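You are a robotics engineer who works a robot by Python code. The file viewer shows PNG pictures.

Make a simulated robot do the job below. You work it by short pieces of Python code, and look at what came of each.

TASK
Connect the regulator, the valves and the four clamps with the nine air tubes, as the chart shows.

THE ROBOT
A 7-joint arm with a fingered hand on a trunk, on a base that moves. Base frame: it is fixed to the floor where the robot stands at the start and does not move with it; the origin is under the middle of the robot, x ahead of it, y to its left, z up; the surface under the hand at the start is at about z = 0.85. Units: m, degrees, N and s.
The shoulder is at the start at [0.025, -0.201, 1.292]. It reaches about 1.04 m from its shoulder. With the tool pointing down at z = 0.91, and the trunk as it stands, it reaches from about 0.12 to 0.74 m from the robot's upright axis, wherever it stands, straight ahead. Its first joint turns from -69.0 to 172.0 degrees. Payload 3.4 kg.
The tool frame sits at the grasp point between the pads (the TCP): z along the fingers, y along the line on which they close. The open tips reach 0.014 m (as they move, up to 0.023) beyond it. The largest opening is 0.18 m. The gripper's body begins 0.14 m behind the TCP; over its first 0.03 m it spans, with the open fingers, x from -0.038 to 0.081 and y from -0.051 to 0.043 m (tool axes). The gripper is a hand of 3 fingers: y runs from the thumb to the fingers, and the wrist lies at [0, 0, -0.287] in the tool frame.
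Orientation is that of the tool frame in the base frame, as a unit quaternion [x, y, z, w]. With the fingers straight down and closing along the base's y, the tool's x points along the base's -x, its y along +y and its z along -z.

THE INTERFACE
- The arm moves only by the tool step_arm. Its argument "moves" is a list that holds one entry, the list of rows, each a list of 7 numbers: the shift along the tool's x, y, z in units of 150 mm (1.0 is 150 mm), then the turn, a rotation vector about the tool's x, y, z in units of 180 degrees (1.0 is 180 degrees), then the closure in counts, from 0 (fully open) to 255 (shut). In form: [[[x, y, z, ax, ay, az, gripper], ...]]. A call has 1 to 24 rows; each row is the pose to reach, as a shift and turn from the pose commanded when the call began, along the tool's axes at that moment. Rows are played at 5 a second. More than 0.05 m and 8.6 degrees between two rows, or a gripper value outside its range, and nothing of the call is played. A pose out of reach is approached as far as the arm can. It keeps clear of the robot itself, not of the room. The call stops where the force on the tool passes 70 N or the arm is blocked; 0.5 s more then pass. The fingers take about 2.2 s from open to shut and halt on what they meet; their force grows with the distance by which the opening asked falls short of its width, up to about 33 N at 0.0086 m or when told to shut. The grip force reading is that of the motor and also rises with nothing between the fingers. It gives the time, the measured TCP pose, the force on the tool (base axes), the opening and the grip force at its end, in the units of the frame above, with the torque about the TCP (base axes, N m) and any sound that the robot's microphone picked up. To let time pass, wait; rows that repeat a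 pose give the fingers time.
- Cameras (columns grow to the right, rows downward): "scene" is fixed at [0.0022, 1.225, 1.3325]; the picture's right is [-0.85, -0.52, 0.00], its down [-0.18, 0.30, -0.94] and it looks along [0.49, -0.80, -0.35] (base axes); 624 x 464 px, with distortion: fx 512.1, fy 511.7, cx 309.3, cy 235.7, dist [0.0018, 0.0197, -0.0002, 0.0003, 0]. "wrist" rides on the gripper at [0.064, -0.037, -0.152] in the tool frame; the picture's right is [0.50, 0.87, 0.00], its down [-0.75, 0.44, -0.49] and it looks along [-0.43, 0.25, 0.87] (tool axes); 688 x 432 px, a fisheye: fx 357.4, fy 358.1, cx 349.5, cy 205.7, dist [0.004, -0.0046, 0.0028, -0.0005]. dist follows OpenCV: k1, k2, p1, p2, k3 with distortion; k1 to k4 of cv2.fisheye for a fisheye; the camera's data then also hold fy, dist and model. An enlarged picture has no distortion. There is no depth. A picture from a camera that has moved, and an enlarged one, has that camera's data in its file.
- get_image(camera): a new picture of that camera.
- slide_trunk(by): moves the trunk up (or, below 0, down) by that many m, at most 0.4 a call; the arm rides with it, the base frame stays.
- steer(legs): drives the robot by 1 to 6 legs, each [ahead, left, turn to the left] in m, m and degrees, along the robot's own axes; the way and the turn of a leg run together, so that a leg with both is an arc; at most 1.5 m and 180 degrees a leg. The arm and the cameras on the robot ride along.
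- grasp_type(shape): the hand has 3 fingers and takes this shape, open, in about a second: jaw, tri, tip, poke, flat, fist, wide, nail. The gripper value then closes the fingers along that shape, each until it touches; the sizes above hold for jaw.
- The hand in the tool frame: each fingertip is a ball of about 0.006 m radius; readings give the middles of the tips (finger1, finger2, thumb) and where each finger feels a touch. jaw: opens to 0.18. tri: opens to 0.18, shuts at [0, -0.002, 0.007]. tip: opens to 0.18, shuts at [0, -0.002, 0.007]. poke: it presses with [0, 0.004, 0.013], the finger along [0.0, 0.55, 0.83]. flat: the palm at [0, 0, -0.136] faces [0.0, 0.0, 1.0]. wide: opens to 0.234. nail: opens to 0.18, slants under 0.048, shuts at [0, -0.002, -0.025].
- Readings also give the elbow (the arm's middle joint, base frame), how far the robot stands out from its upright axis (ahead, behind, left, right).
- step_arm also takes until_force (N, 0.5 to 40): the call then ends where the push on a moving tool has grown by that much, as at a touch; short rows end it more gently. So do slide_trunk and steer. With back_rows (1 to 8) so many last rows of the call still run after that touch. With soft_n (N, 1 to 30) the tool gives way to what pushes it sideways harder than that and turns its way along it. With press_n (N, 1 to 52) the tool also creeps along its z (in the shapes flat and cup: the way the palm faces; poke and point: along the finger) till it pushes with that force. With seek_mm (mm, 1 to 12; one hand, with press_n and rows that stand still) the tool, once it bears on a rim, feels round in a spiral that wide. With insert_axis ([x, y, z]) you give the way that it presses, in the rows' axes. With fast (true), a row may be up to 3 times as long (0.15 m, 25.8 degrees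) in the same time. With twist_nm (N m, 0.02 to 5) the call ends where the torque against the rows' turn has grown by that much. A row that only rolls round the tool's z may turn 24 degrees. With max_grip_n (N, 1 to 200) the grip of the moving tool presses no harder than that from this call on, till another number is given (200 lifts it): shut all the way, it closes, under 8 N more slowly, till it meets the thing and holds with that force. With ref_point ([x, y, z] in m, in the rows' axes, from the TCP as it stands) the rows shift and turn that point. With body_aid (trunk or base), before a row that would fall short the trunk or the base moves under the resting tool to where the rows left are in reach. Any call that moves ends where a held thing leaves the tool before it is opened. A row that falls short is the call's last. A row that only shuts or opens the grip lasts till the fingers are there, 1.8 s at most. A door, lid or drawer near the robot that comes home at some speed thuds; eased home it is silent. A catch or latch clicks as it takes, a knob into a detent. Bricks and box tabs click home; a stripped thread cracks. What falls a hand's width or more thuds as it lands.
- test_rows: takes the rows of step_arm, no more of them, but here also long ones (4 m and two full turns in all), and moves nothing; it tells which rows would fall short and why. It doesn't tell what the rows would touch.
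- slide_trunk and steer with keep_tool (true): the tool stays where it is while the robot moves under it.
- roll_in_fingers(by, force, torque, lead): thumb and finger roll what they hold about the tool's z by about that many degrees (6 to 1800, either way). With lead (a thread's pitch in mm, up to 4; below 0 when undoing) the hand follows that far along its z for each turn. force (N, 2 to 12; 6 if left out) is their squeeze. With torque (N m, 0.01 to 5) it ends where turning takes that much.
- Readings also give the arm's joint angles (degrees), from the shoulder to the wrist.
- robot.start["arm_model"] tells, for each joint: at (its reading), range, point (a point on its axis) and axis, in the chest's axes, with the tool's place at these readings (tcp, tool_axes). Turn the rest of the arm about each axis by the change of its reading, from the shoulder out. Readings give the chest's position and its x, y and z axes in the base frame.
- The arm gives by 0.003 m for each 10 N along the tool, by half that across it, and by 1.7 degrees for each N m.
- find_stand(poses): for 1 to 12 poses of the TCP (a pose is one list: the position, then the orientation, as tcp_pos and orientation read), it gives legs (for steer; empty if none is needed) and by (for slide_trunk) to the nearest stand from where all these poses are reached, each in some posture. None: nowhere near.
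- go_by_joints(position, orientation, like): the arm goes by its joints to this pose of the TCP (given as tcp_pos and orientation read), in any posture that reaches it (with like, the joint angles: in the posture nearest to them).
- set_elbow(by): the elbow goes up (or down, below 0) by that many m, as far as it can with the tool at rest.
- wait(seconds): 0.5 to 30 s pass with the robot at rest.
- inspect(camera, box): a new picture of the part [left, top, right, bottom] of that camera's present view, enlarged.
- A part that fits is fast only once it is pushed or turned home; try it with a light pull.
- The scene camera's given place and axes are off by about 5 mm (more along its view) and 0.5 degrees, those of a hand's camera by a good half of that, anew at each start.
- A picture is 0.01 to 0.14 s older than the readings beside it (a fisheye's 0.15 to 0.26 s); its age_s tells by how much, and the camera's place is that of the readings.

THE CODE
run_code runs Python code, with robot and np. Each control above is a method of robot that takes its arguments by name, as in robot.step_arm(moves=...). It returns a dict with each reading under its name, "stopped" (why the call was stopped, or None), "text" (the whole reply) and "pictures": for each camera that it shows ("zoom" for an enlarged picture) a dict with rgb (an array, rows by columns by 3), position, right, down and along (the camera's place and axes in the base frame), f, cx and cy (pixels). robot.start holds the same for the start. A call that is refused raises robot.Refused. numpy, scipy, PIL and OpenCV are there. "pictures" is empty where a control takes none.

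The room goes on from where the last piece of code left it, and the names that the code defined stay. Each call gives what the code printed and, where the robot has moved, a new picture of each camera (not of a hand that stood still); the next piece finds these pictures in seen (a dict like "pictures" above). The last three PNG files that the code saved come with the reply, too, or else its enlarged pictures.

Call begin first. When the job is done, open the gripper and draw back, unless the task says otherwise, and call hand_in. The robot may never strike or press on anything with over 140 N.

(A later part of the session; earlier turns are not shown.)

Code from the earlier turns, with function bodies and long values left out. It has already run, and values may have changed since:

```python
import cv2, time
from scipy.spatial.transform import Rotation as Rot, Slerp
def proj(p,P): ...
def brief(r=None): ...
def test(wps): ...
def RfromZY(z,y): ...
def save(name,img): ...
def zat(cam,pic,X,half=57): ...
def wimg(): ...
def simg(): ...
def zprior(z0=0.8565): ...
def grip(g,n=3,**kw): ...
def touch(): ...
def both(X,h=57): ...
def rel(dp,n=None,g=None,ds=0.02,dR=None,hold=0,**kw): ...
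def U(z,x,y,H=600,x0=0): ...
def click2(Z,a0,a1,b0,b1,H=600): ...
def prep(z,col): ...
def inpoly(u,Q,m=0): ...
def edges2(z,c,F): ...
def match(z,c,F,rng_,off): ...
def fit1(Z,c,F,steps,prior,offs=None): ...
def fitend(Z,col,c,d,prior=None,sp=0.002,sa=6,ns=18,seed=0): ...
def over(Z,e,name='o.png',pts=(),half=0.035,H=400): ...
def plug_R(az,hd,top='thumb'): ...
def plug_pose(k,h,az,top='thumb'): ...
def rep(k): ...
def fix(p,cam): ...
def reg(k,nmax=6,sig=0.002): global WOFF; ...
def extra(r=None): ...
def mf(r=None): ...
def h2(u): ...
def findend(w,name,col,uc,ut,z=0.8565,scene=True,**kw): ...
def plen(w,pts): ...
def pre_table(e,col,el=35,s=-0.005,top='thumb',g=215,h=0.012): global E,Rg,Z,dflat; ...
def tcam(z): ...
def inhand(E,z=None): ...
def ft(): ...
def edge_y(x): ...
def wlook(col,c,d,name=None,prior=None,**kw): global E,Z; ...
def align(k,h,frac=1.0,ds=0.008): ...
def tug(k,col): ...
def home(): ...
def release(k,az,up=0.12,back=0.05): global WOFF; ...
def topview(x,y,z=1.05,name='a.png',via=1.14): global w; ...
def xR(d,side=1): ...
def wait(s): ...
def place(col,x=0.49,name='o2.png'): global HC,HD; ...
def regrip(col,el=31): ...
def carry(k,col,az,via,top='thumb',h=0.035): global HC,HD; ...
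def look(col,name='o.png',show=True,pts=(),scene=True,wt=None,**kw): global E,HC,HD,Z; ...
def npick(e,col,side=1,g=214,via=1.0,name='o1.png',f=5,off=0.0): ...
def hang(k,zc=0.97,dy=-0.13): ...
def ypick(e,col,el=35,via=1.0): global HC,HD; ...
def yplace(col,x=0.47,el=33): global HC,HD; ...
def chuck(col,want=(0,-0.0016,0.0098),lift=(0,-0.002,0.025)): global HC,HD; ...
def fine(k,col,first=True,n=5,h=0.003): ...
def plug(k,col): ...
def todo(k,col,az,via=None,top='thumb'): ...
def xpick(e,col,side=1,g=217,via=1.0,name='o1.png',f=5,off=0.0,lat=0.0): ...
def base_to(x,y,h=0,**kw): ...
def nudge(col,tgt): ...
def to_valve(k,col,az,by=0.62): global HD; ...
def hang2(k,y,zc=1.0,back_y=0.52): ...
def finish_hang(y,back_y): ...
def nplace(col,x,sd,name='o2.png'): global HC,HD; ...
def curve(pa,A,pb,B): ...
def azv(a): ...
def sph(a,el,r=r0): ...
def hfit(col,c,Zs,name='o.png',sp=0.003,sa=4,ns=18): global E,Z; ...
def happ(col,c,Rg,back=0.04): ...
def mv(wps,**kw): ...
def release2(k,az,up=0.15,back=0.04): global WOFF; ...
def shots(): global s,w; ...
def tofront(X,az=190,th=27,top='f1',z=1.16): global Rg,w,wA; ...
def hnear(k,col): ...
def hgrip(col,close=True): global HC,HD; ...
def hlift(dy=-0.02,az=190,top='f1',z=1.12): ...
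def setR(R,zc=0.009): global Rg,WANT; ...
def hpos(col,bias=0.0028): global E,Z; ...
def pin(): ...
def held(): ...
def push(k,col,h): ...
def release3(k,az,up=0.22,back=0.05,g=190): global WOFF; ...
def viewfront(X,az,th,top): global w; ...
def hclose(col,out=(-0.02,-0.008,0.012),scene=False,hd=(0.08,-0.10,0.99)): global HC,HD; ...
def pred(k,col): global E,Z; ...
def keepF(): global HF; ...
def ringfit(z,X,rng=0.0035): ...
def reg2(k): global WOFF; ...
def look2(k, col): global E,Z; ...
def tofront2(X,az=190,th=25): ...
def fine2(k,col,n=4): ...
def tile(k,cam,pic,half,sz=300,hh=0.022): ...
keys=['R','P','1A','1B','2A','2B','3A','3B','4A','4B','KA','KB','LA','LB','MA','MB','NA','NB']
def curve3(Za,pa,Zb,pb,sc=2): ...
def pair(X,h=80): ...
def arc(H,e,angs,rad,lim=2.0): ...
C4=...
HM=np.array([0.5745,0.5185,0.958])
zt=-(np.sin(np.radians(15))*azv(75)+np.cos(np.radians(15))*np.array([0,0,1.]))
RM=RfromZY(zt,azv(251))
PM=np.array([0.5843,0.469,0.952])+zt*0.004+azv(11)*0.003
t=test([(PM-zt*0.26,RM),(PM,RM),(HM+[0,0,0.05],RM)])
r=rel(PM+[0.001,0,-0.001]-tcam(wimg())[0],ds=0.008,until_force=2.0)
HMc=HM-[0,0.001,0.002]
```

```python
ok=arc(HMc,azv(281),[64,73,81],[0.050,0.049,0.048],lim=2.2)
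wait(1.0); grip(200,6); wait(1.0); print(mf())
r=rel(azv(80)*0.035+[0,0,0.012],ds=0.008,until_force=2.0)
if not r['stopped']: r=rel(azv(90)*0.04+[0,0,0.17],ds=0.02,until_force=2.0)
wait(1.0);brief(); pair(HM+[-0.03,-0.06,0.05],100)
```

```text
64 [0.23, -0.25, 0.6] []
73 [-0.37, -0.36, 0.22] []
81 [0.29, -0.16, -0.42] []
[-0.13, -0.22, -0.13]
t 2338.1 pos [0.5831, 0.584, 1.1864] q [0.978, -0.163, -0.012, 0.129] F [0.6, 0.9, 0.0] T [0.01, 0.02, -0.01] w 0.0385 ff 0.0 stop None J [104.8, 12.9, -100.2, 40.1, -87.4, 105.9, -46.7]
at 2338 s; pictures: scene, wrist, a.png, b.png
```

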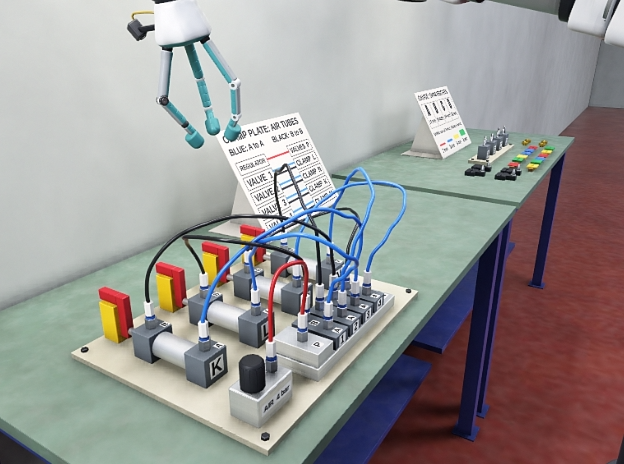

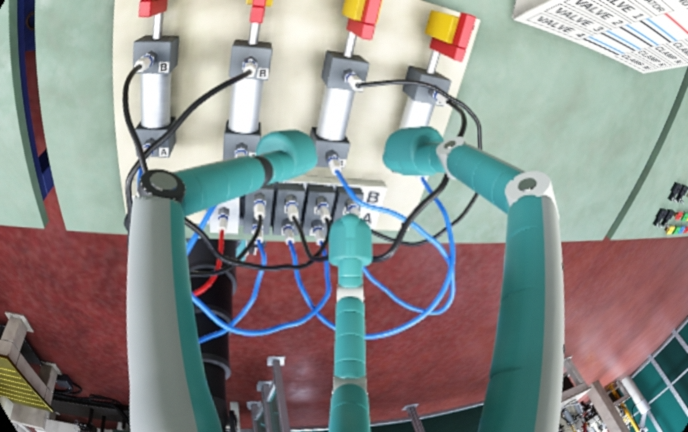

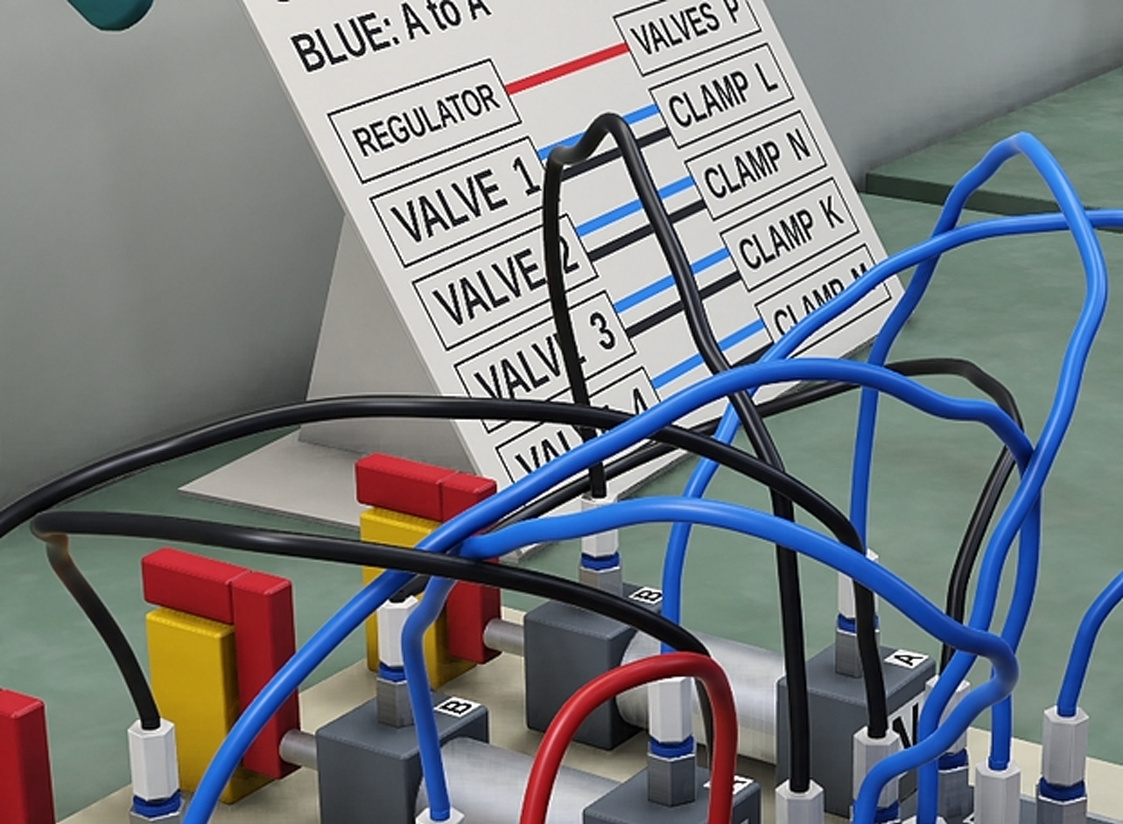

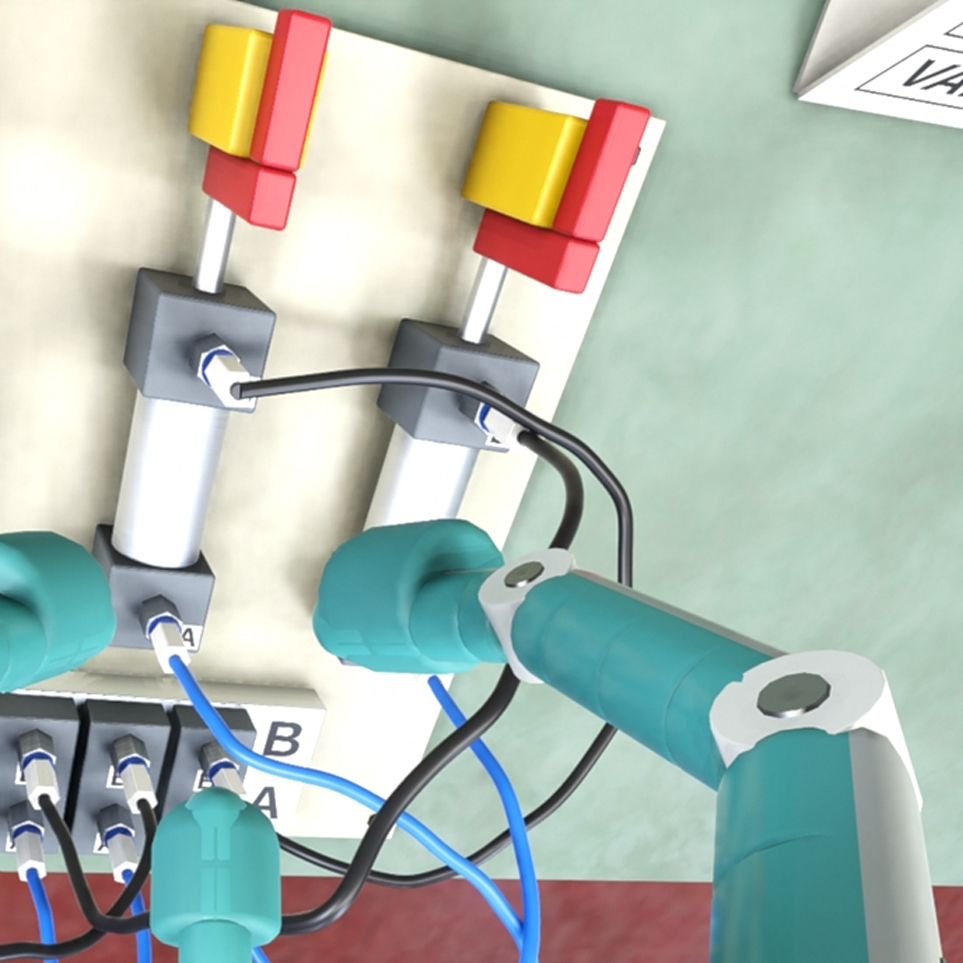

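```python
w=wimg();Zw1=zat('wrist',w,np.array([0.58,0.47,0.955]),70)
ok=mv([(np.array([0.555,0.57,1.19]),Rot.from_euler('y',-22,degrees=True)*RM)]); wait(0.5)
w=wimg();Zw2=zat('wrist',w,np.array([0.58,0.47,0.955]),70)
print(Zw1['position'],Zw2['position'])
save('a.png',cv2.resize(Zw1['rgb'],None,fx=1.5,fy=1.5,interpolation=cv2.INTER_CUBIC));save('b.png',cv2.resize(Zw2['rgb'],None,fx=1.5,fy=1.5,interpolation=cv2.INTER_CUBIC))
print(np.round(proj(Zw1,C4)*1.5),np.round(proj(Zw2,C4)*1.5))
```

```text
[0.6708 0.6366 1.3309] [0.583  0.6229 1.357 ]
[[221. 583.]
 [321. 572.]
 [416. 558.]
 [484. 550.]
 [543. 547.]] [[236. 565.]
 [339. 552.]
 [437. 537.]
 [507. 529.]
 [567. 524.]]
at 2340 s; pictures: scene, wrist, a.png, b.png
```

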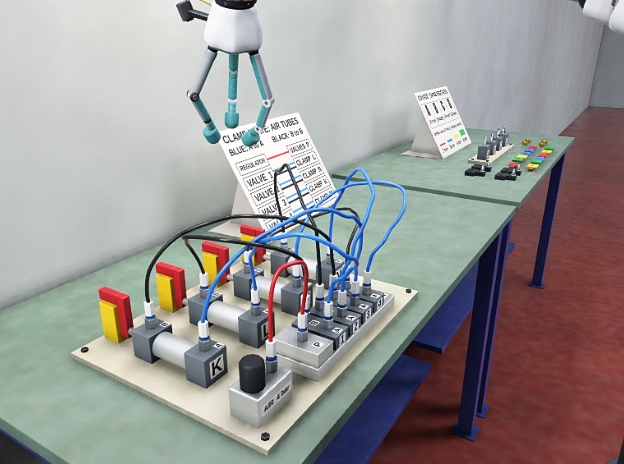

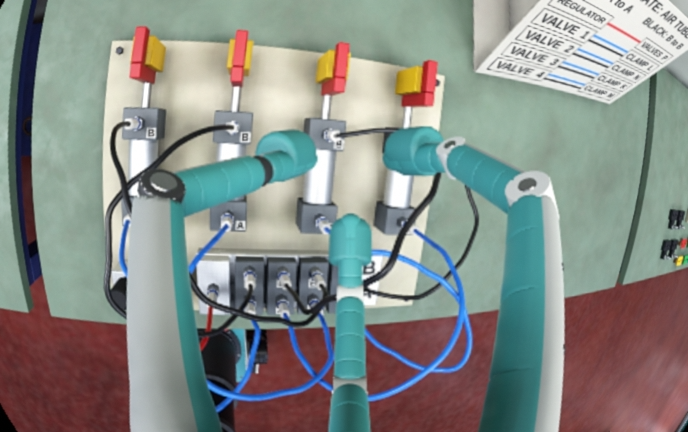

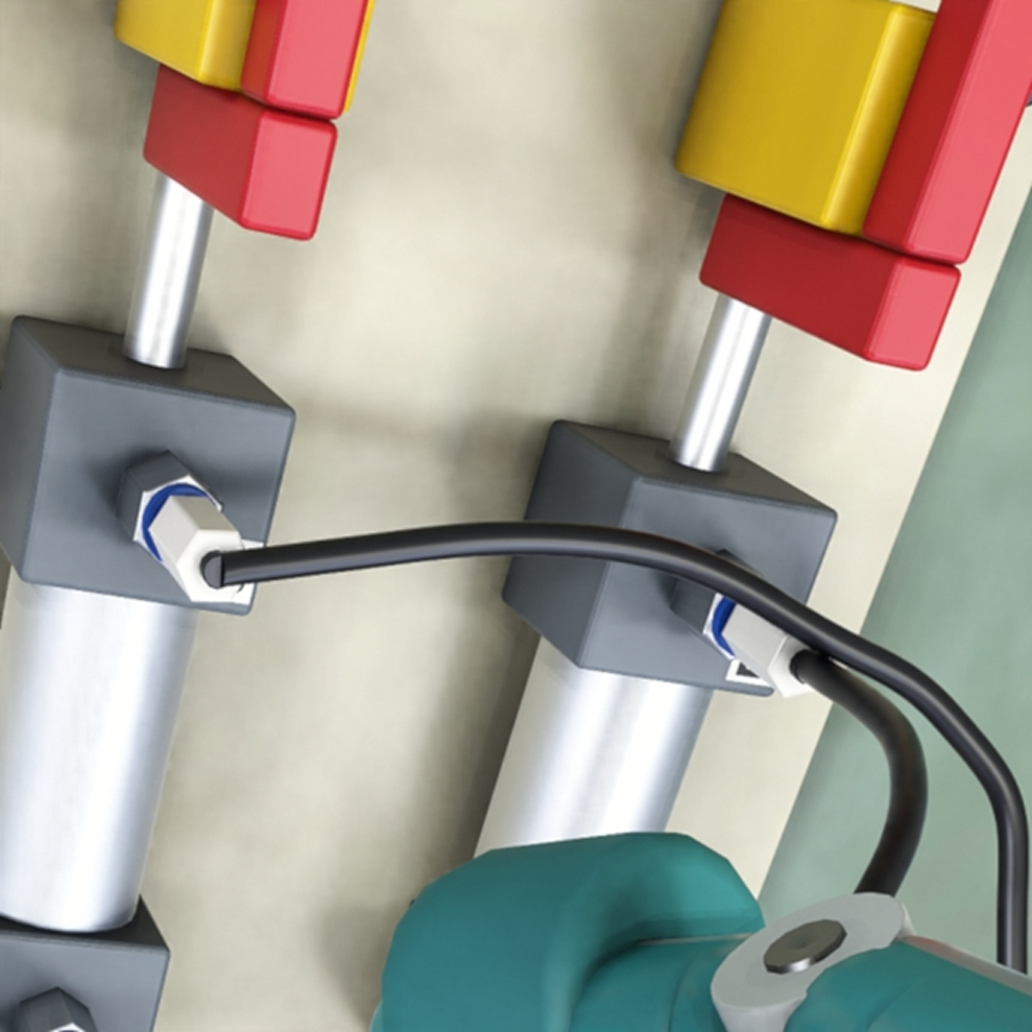

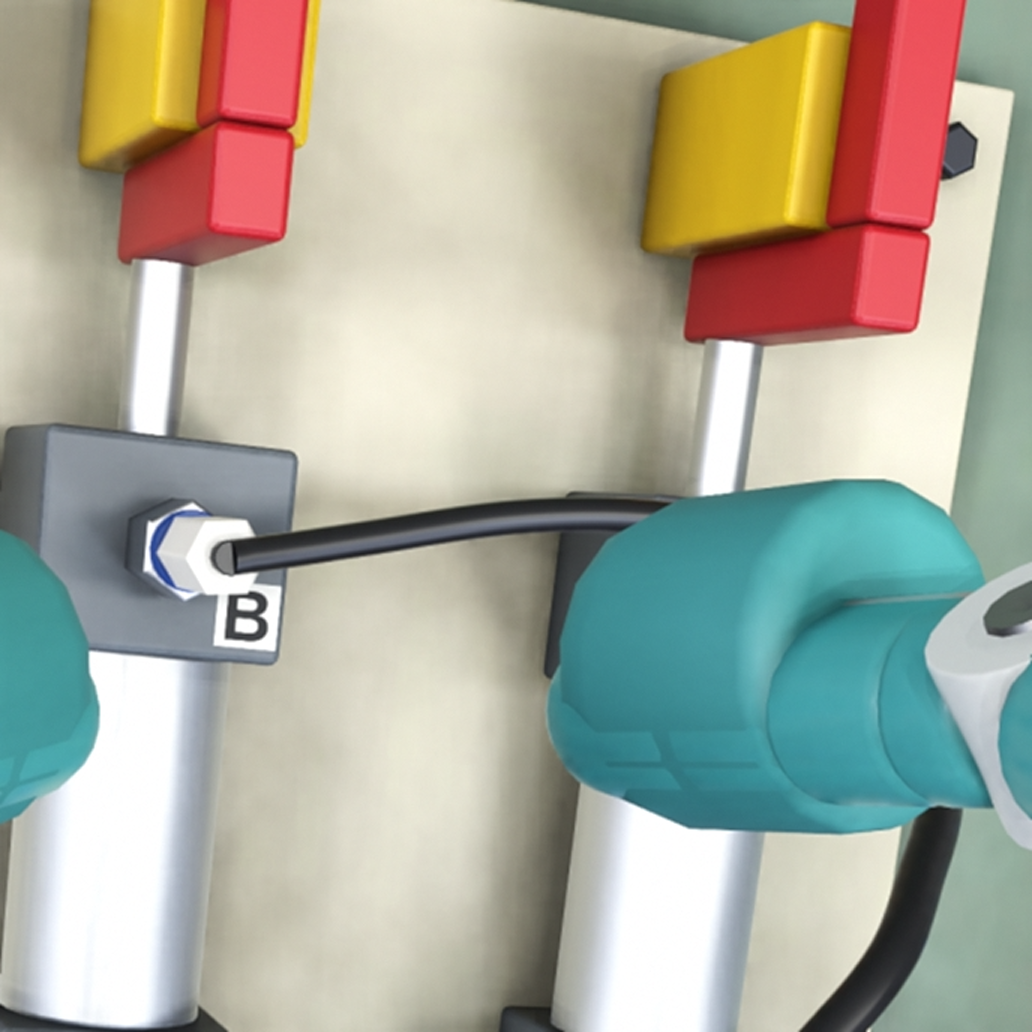

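```python
ok=mv([(PM-zt*0.23,RM),(PM-zt*0.20,RM)])
r=rel(zt*0.15,ds=0.02,until_force=2.5);wait(0.5)
if not r['stopped']: r=rel(PM+[0.002,0,-0.001]-tcam(wimg())[0],ds=0.008,until_force=2.0)
if not r['stopped']:
    grip(240,4); rel(-azv(11)*0.003,n=1); grip(255,6,max_grip_n=6)
    ok=arc(HMc,azv(281),[-4,8,20,32,44,56,68,80,90,100,110,120],0.052,lim=2.2)
brief(); pair(HM+[-0.03,-0.03,0.07],110)
```

```text
-4 [0.02, 0.98, 0.01] []
8 [-0.03, 2.76, -1.04] []
limit
t 2358.1 pos [0.583, 0.4661, 0.9634] q [0.978, -0.164, -0.014, 0.13] F [0.7, 2.3, -0.8] T [-0.05, 0.01, -0.04] w 0.0 ff 5.7 stop None J [88.6, 24.7, -105.0, 45.6, -92.5, 86.6, -49.4]
at 2358 s; pictures: scene, wrist, a.png, b.png
```

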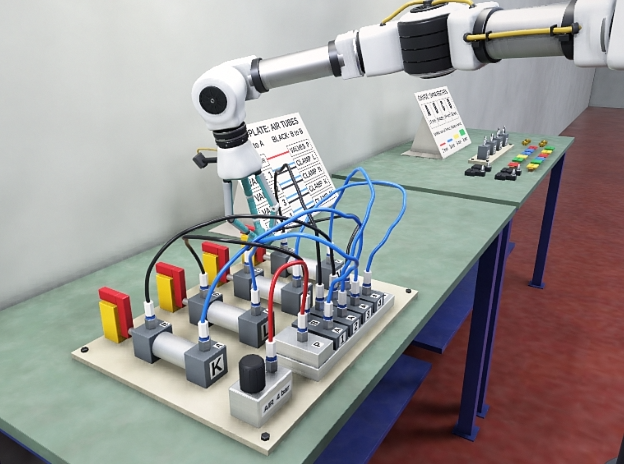

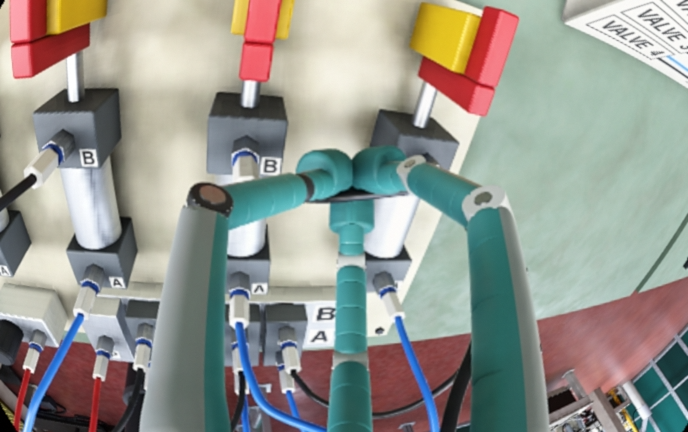

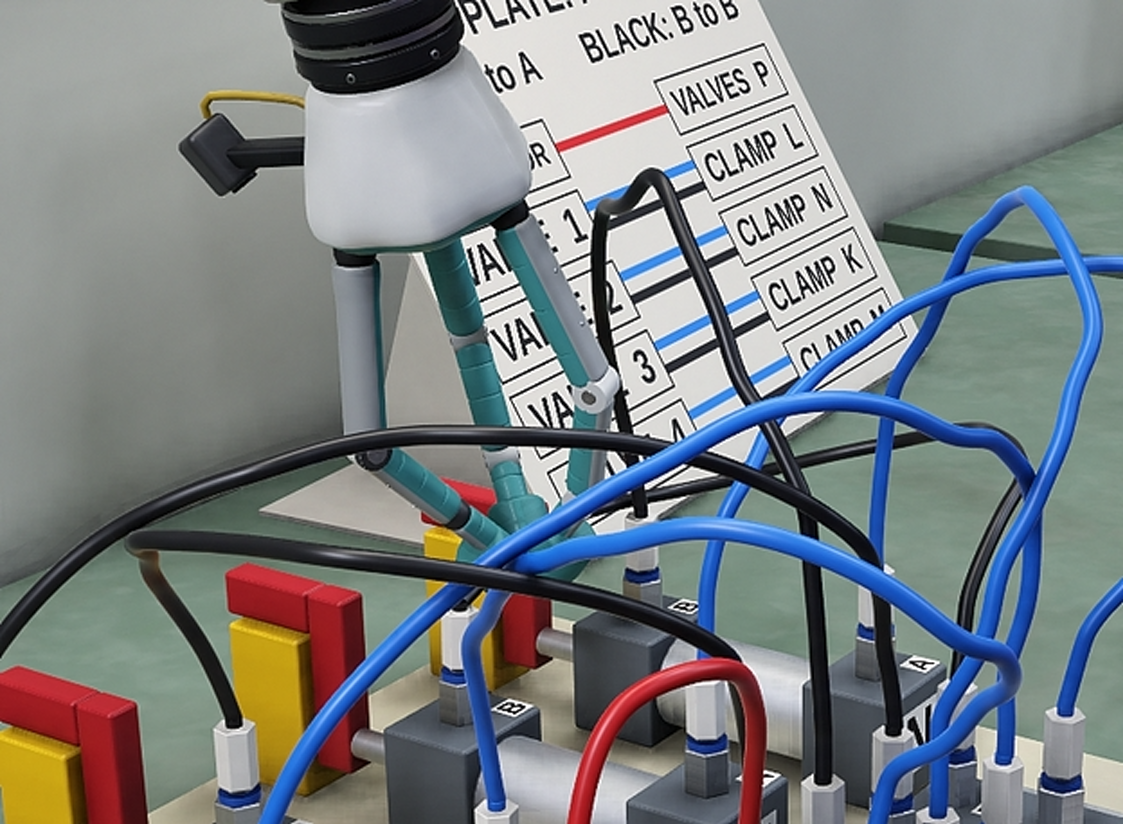

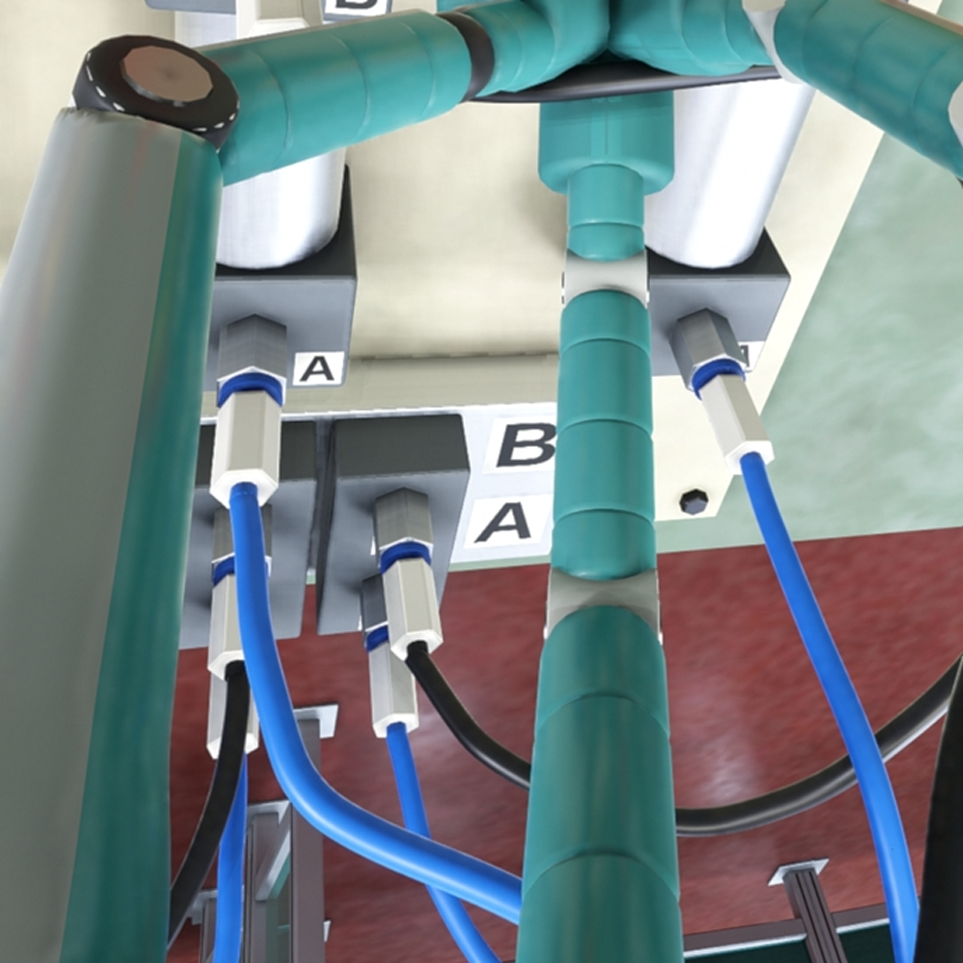

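```python
ok=arc(HMc,azv(281),[10,20,30,40,50,60,70,80,90,100,110,120],0.049,lim=2.4)
brief(); pair(HM+[-0.03,-0.03,0.07],110)
```

```text
10 [0.3, -0.66, -0.24] []
20 [0.04, 0.26, -1.35] []
30 [-0.22, 1.52, -2.24] []
limit
t 2361.5 pos [0.583, 0.4748, 0.9809] q [0.978, -0.164, -0.014, 0.13] F [0.0, 0.0, -2.1] T [-0.03, -0.01, -0.03] w 0.0 ff 6.1 stop None J [90.0, 24.4, -104.6, 46.6, -92.2, 88.2, -48.5]
at 2362 s; pictures: scene, wrist, a.png, b.png
```

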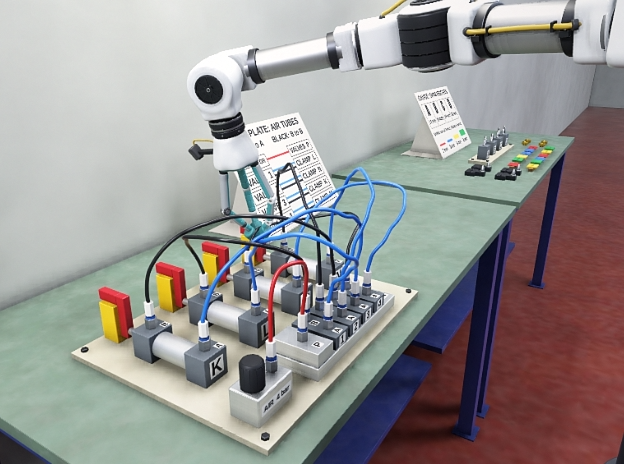

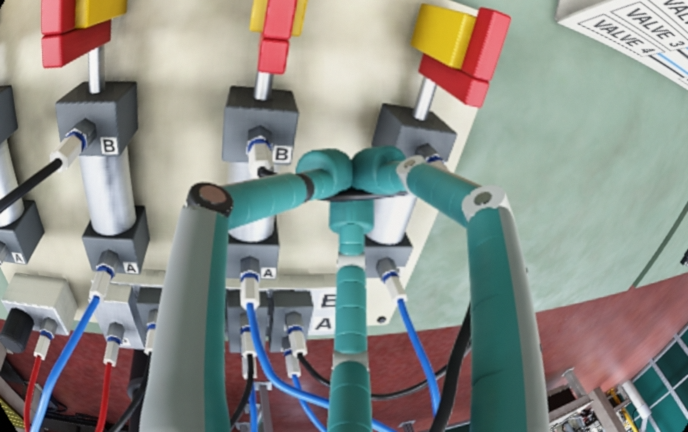

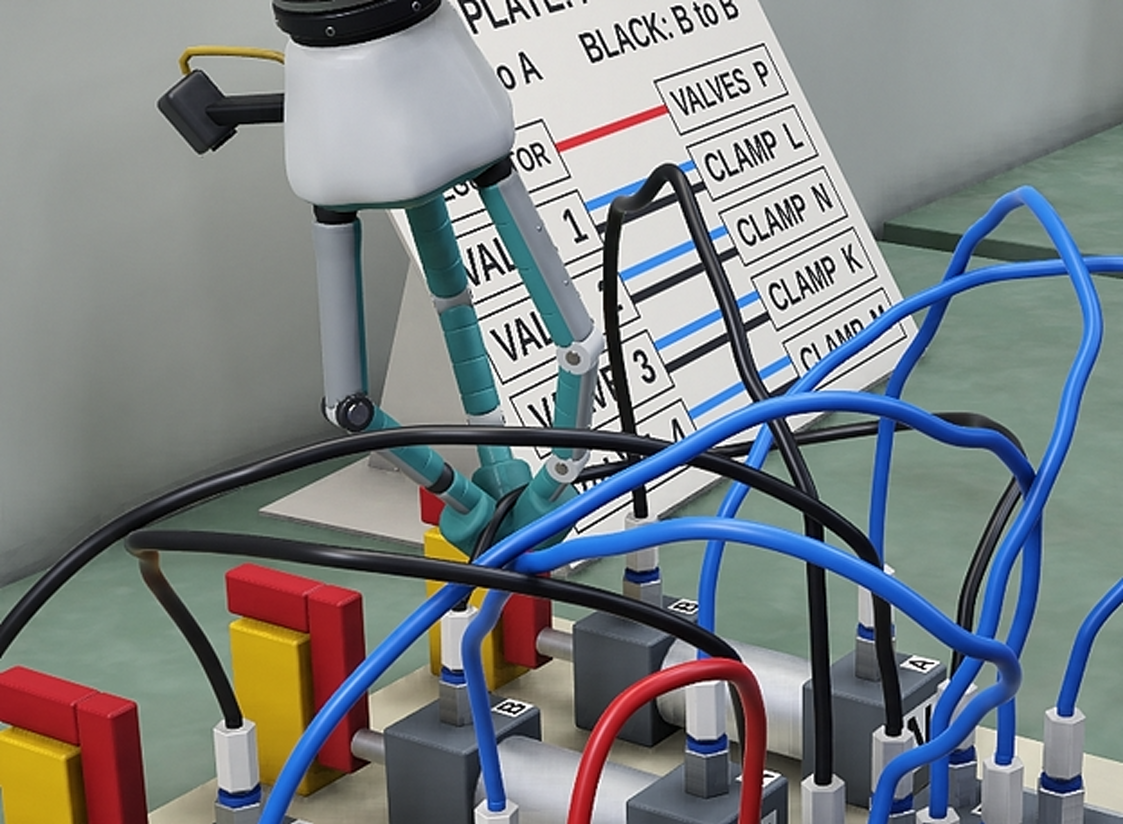

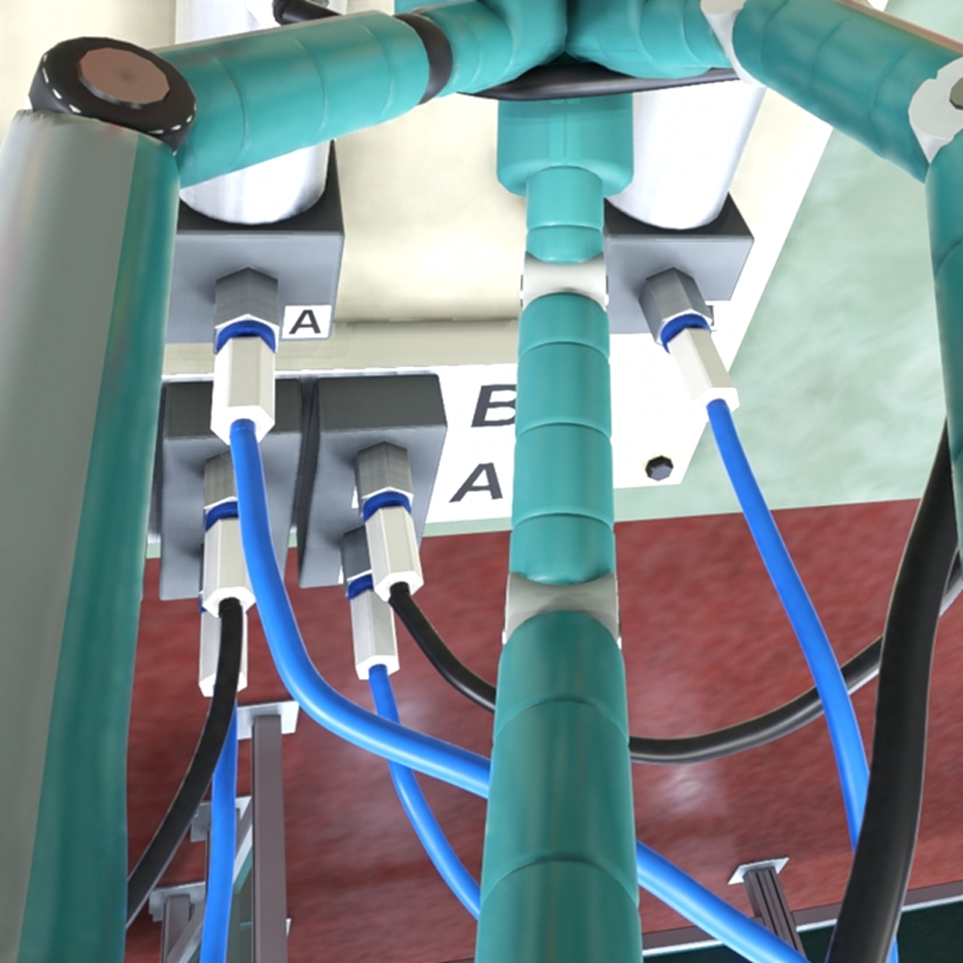

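```python
arc(HMc,azv(281),[20,10,0,-9],0.050,lim=4)
grip(236,4); r=rel(zt*0.008,ds=0.004,until_force=2); grip(255,6,max_grip_n=6); brief(); print(touch())
ok=arc(HMc,azv(281),[-8,4,16,28,40,52,64,76,88,100,110,120],0.051,lim=2.4)
brief(); pair(HM+[-0.03,-0.03,0.07],110)
```

```text
20 [-0.1, 0.76, -1.25] []
10 [0.34, 0.37, 0.08] []
0 [0.42, -0.35, 0.08] []
-9 [-0.14, -0.63, 0.54] []
t 2369.5 pos [0.584, 0.4676, 0.9395] q [0.978, -0.164, -0.014, 0.13] F [0.4, 1.2, -0.3] T [0.0, -0.03, 0.0] w 0.0001 ff 5.7 stop None J [86.5, 23.6, -104.9, 43.5, -92.9, 84.9, -49.9]
['mean force: [0.1, 0.03, 0.11]', 'fingertips: [[0.0033, 0.004, 0.0077], [-0.0037, 0.0027, 0.0075], [0.0004, -0.0053, 0.0073]]']
-8 [-0.29, 0.21, 0.01] []
4 [-0.18, -0.01, -0.09] []
16 [0.07, 0.54, -0.55] []
28 [0.58, 0.19, -0.35] []
40 [-0.01, 0.1, 0.09] []
52 [0.23, 0.41, -0.13] []
64 [-0.17, -0.19, -0.33] []
76 [-0.16, -0.11, -0.68] []
88 [0.24, -0.69, -0.58] []
100 [0.18, -0.69, -0.81] []
110 [-0.05, -1.07, -0.54] []
120 [0.31, -1.57, -0.95] []
t 2381.0 pos [0.5692, 0.5415, 0.9996] q [0.978, -0.164, -0.014, 0.13] F [0.5, -2.0, -0.7] T [-0.02, -0.03, 0.02] w 0.0001 ff 6.3 stop None J [91.3, 20.4, -103.4, 50.0, -91.8, 91.1, -41.5]
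at 2381 s; pictures: scene, wrist, a.png, b.png
```

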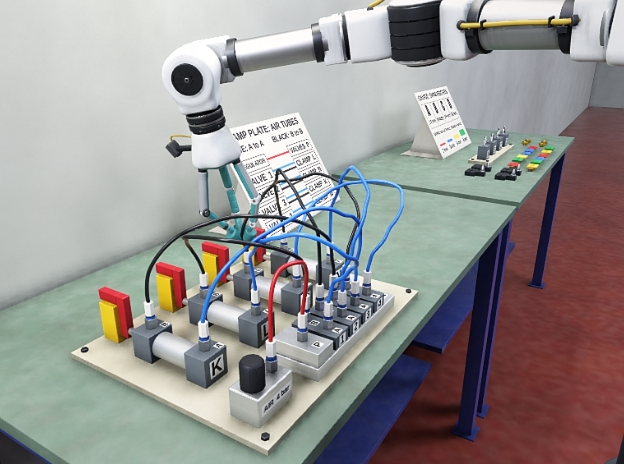

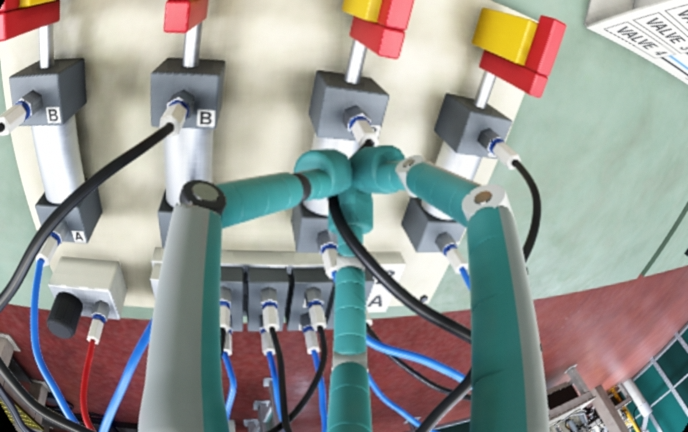

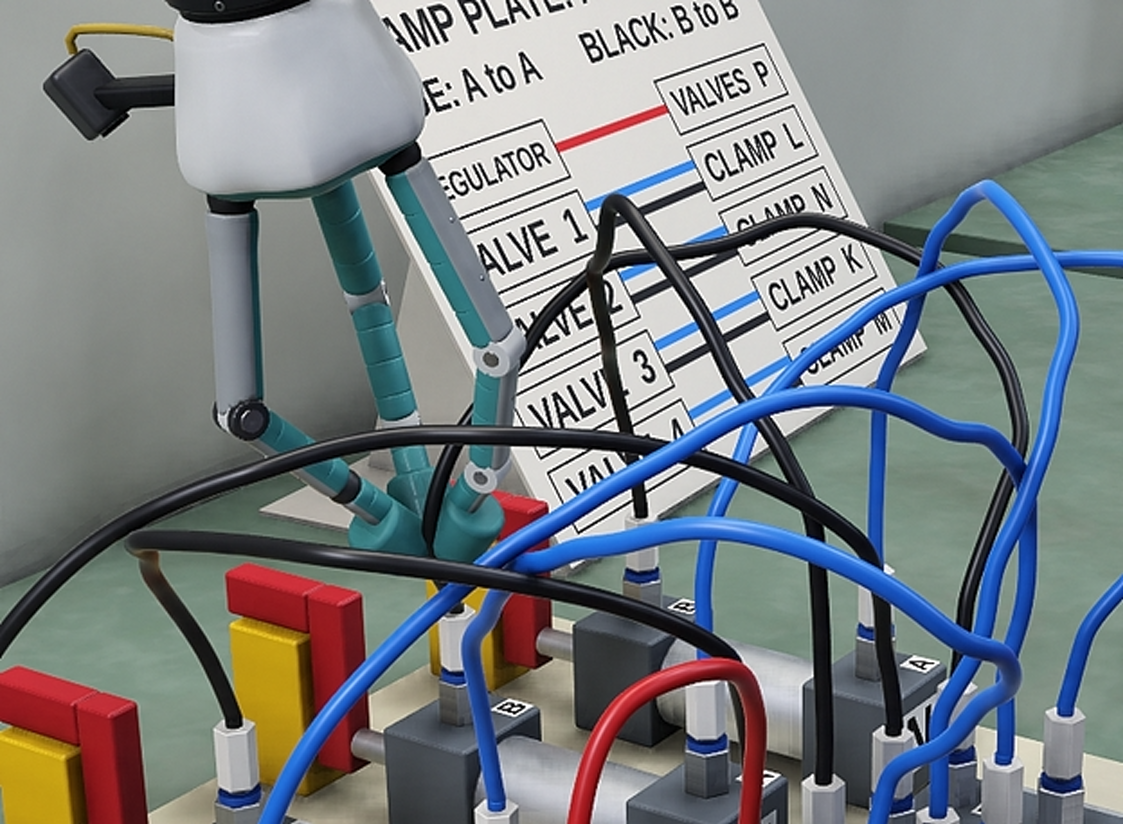

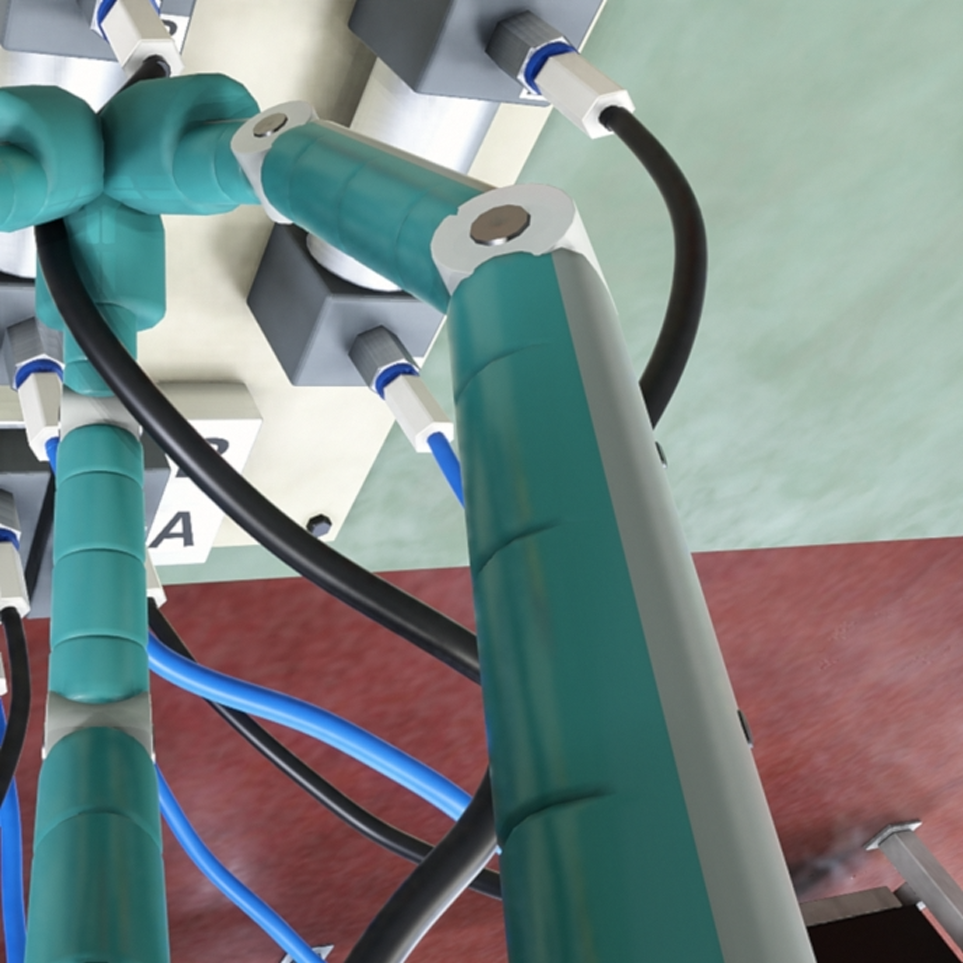

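```python
wait(5.0)
ok=arc(HMc,azv(281),[112,104,96,88,80],0.051,lim=3)
wait(1.0); grip(235,4); grip(200,6); wait(2.0); print(mf())
pair(HM+[-0.03,-0.03,0.07],110)
```

```text
112 [-0.13, -0.58, -0.2] []
104 [-0.17, 0.3, 0.17] []
96 [0.47, -0.32, 0.18] []
88 [-0.68, -0.08, 0.04] []
80 [0.04, -0.21, -0.02] []
[0.27, 0.0, -0.27]
at 2397 s; pictures: scene, wrist, a.png, b.png
```

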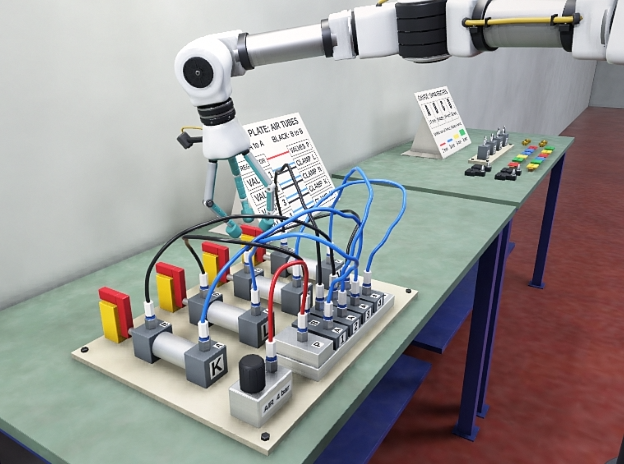

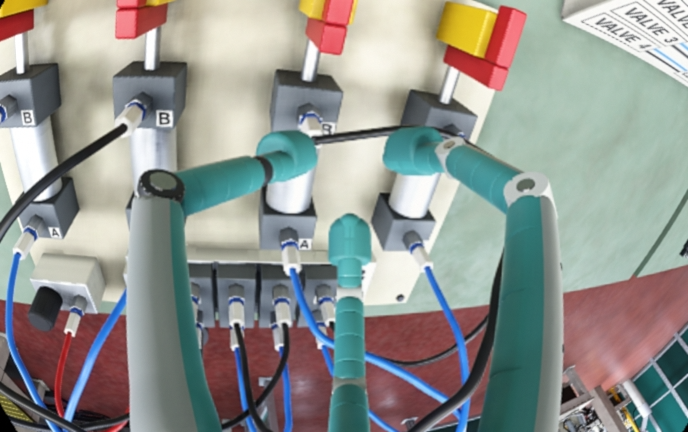

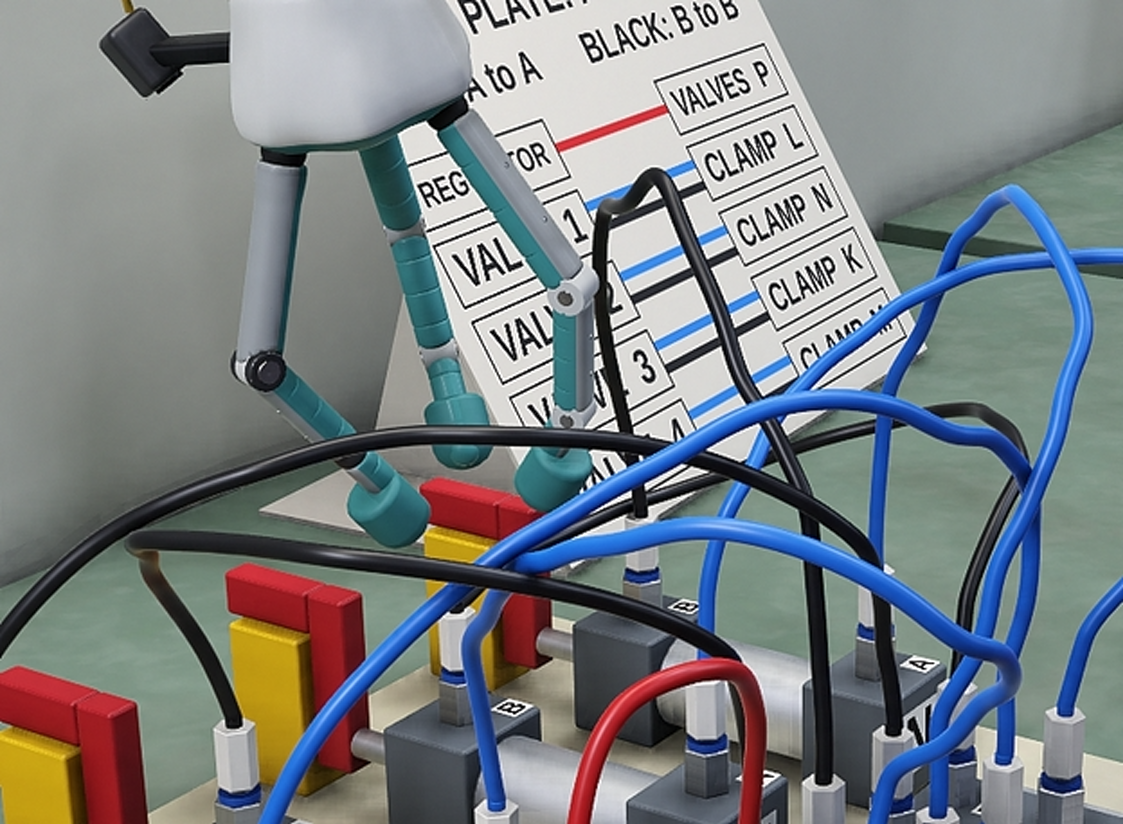

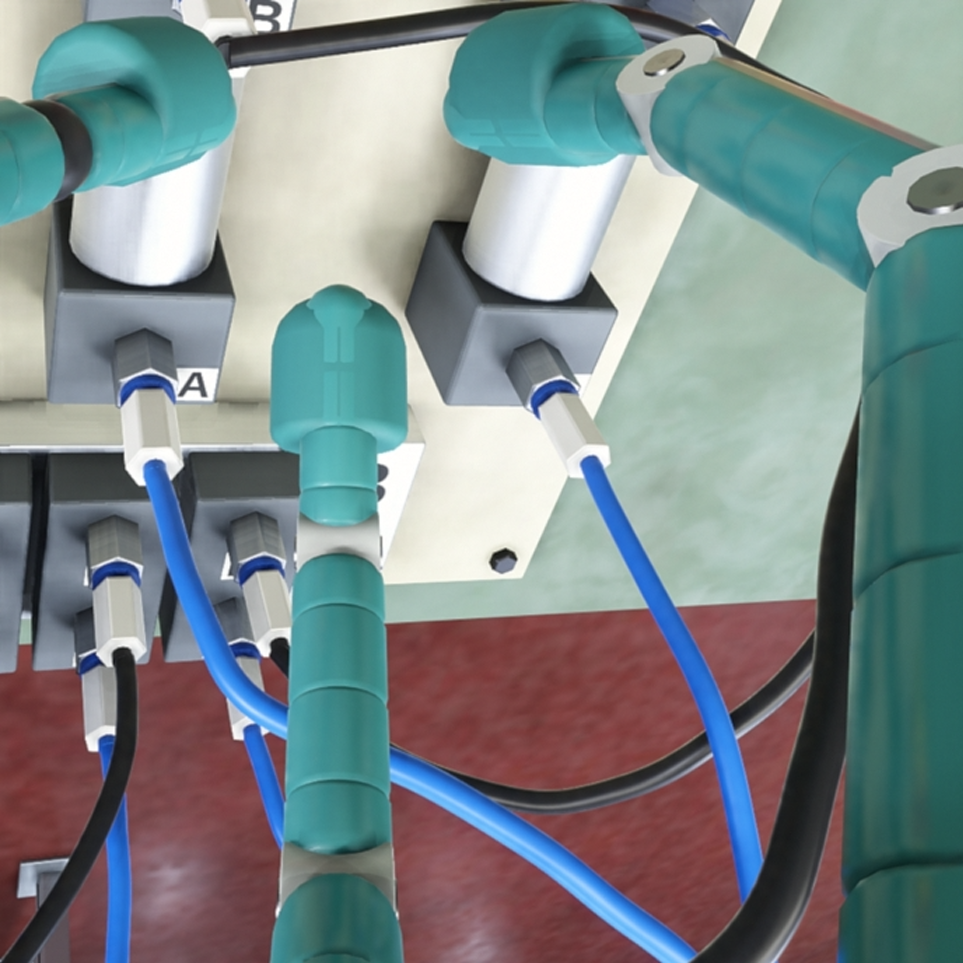

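```python
r=rel(azv(80)*0.025+[0,0,0.015],ds=0.008,until_force=2.0)
if not r['stopped']: r=rel(azv(90)*0.04+[0,0,0.19],ds=0.02,until_force=2.0)
brief()
if not r['stopped']:
    ok=mv([(np.array([0.40,0.57,1.26]),Rot.from_euler('y',-38,degrees=True)*RfromZY([0,0,-1],azv(245)))]); grip(0,10); wait(3.0)
    s=simg(); w=wimg()
    T=[tile(k,'scene',s,52,260,0.028) for k in keys]
    save('a.png',np.vstack([np.hstack(T[i*6:i*6+6]) for i in range(3)]))
    T=[tile(k,'wrist',w,57,260,0.028) for k in keys]
    save('b.png',np.vstack([np.hstack(T[i*6:i*6+6]) for i in range(3)]))
    save('c.png',cv2.resize(zat('wrist',w,np.array([0.46,0.57,0.95]),190)['rgb'],None,fx=2,fy=2,interpolation=cv2.INTER_CUBIC))
```

```text
t 2407.1 pos [0.5796, 0.5729, 1.2131] q [0.978, -0.164, -0.014, 0.129] F [-0.8, 0.9, -1.0] T [-0.02, -0.01, 0.02] w 0.0386 ff 0.2 stop None J [108.5, 13.1, -103.6, 39.1, -83.8, 107.3, -48.7]
at 2416 s; pictures: scene, wrist, a.png, b.png, c.png
```

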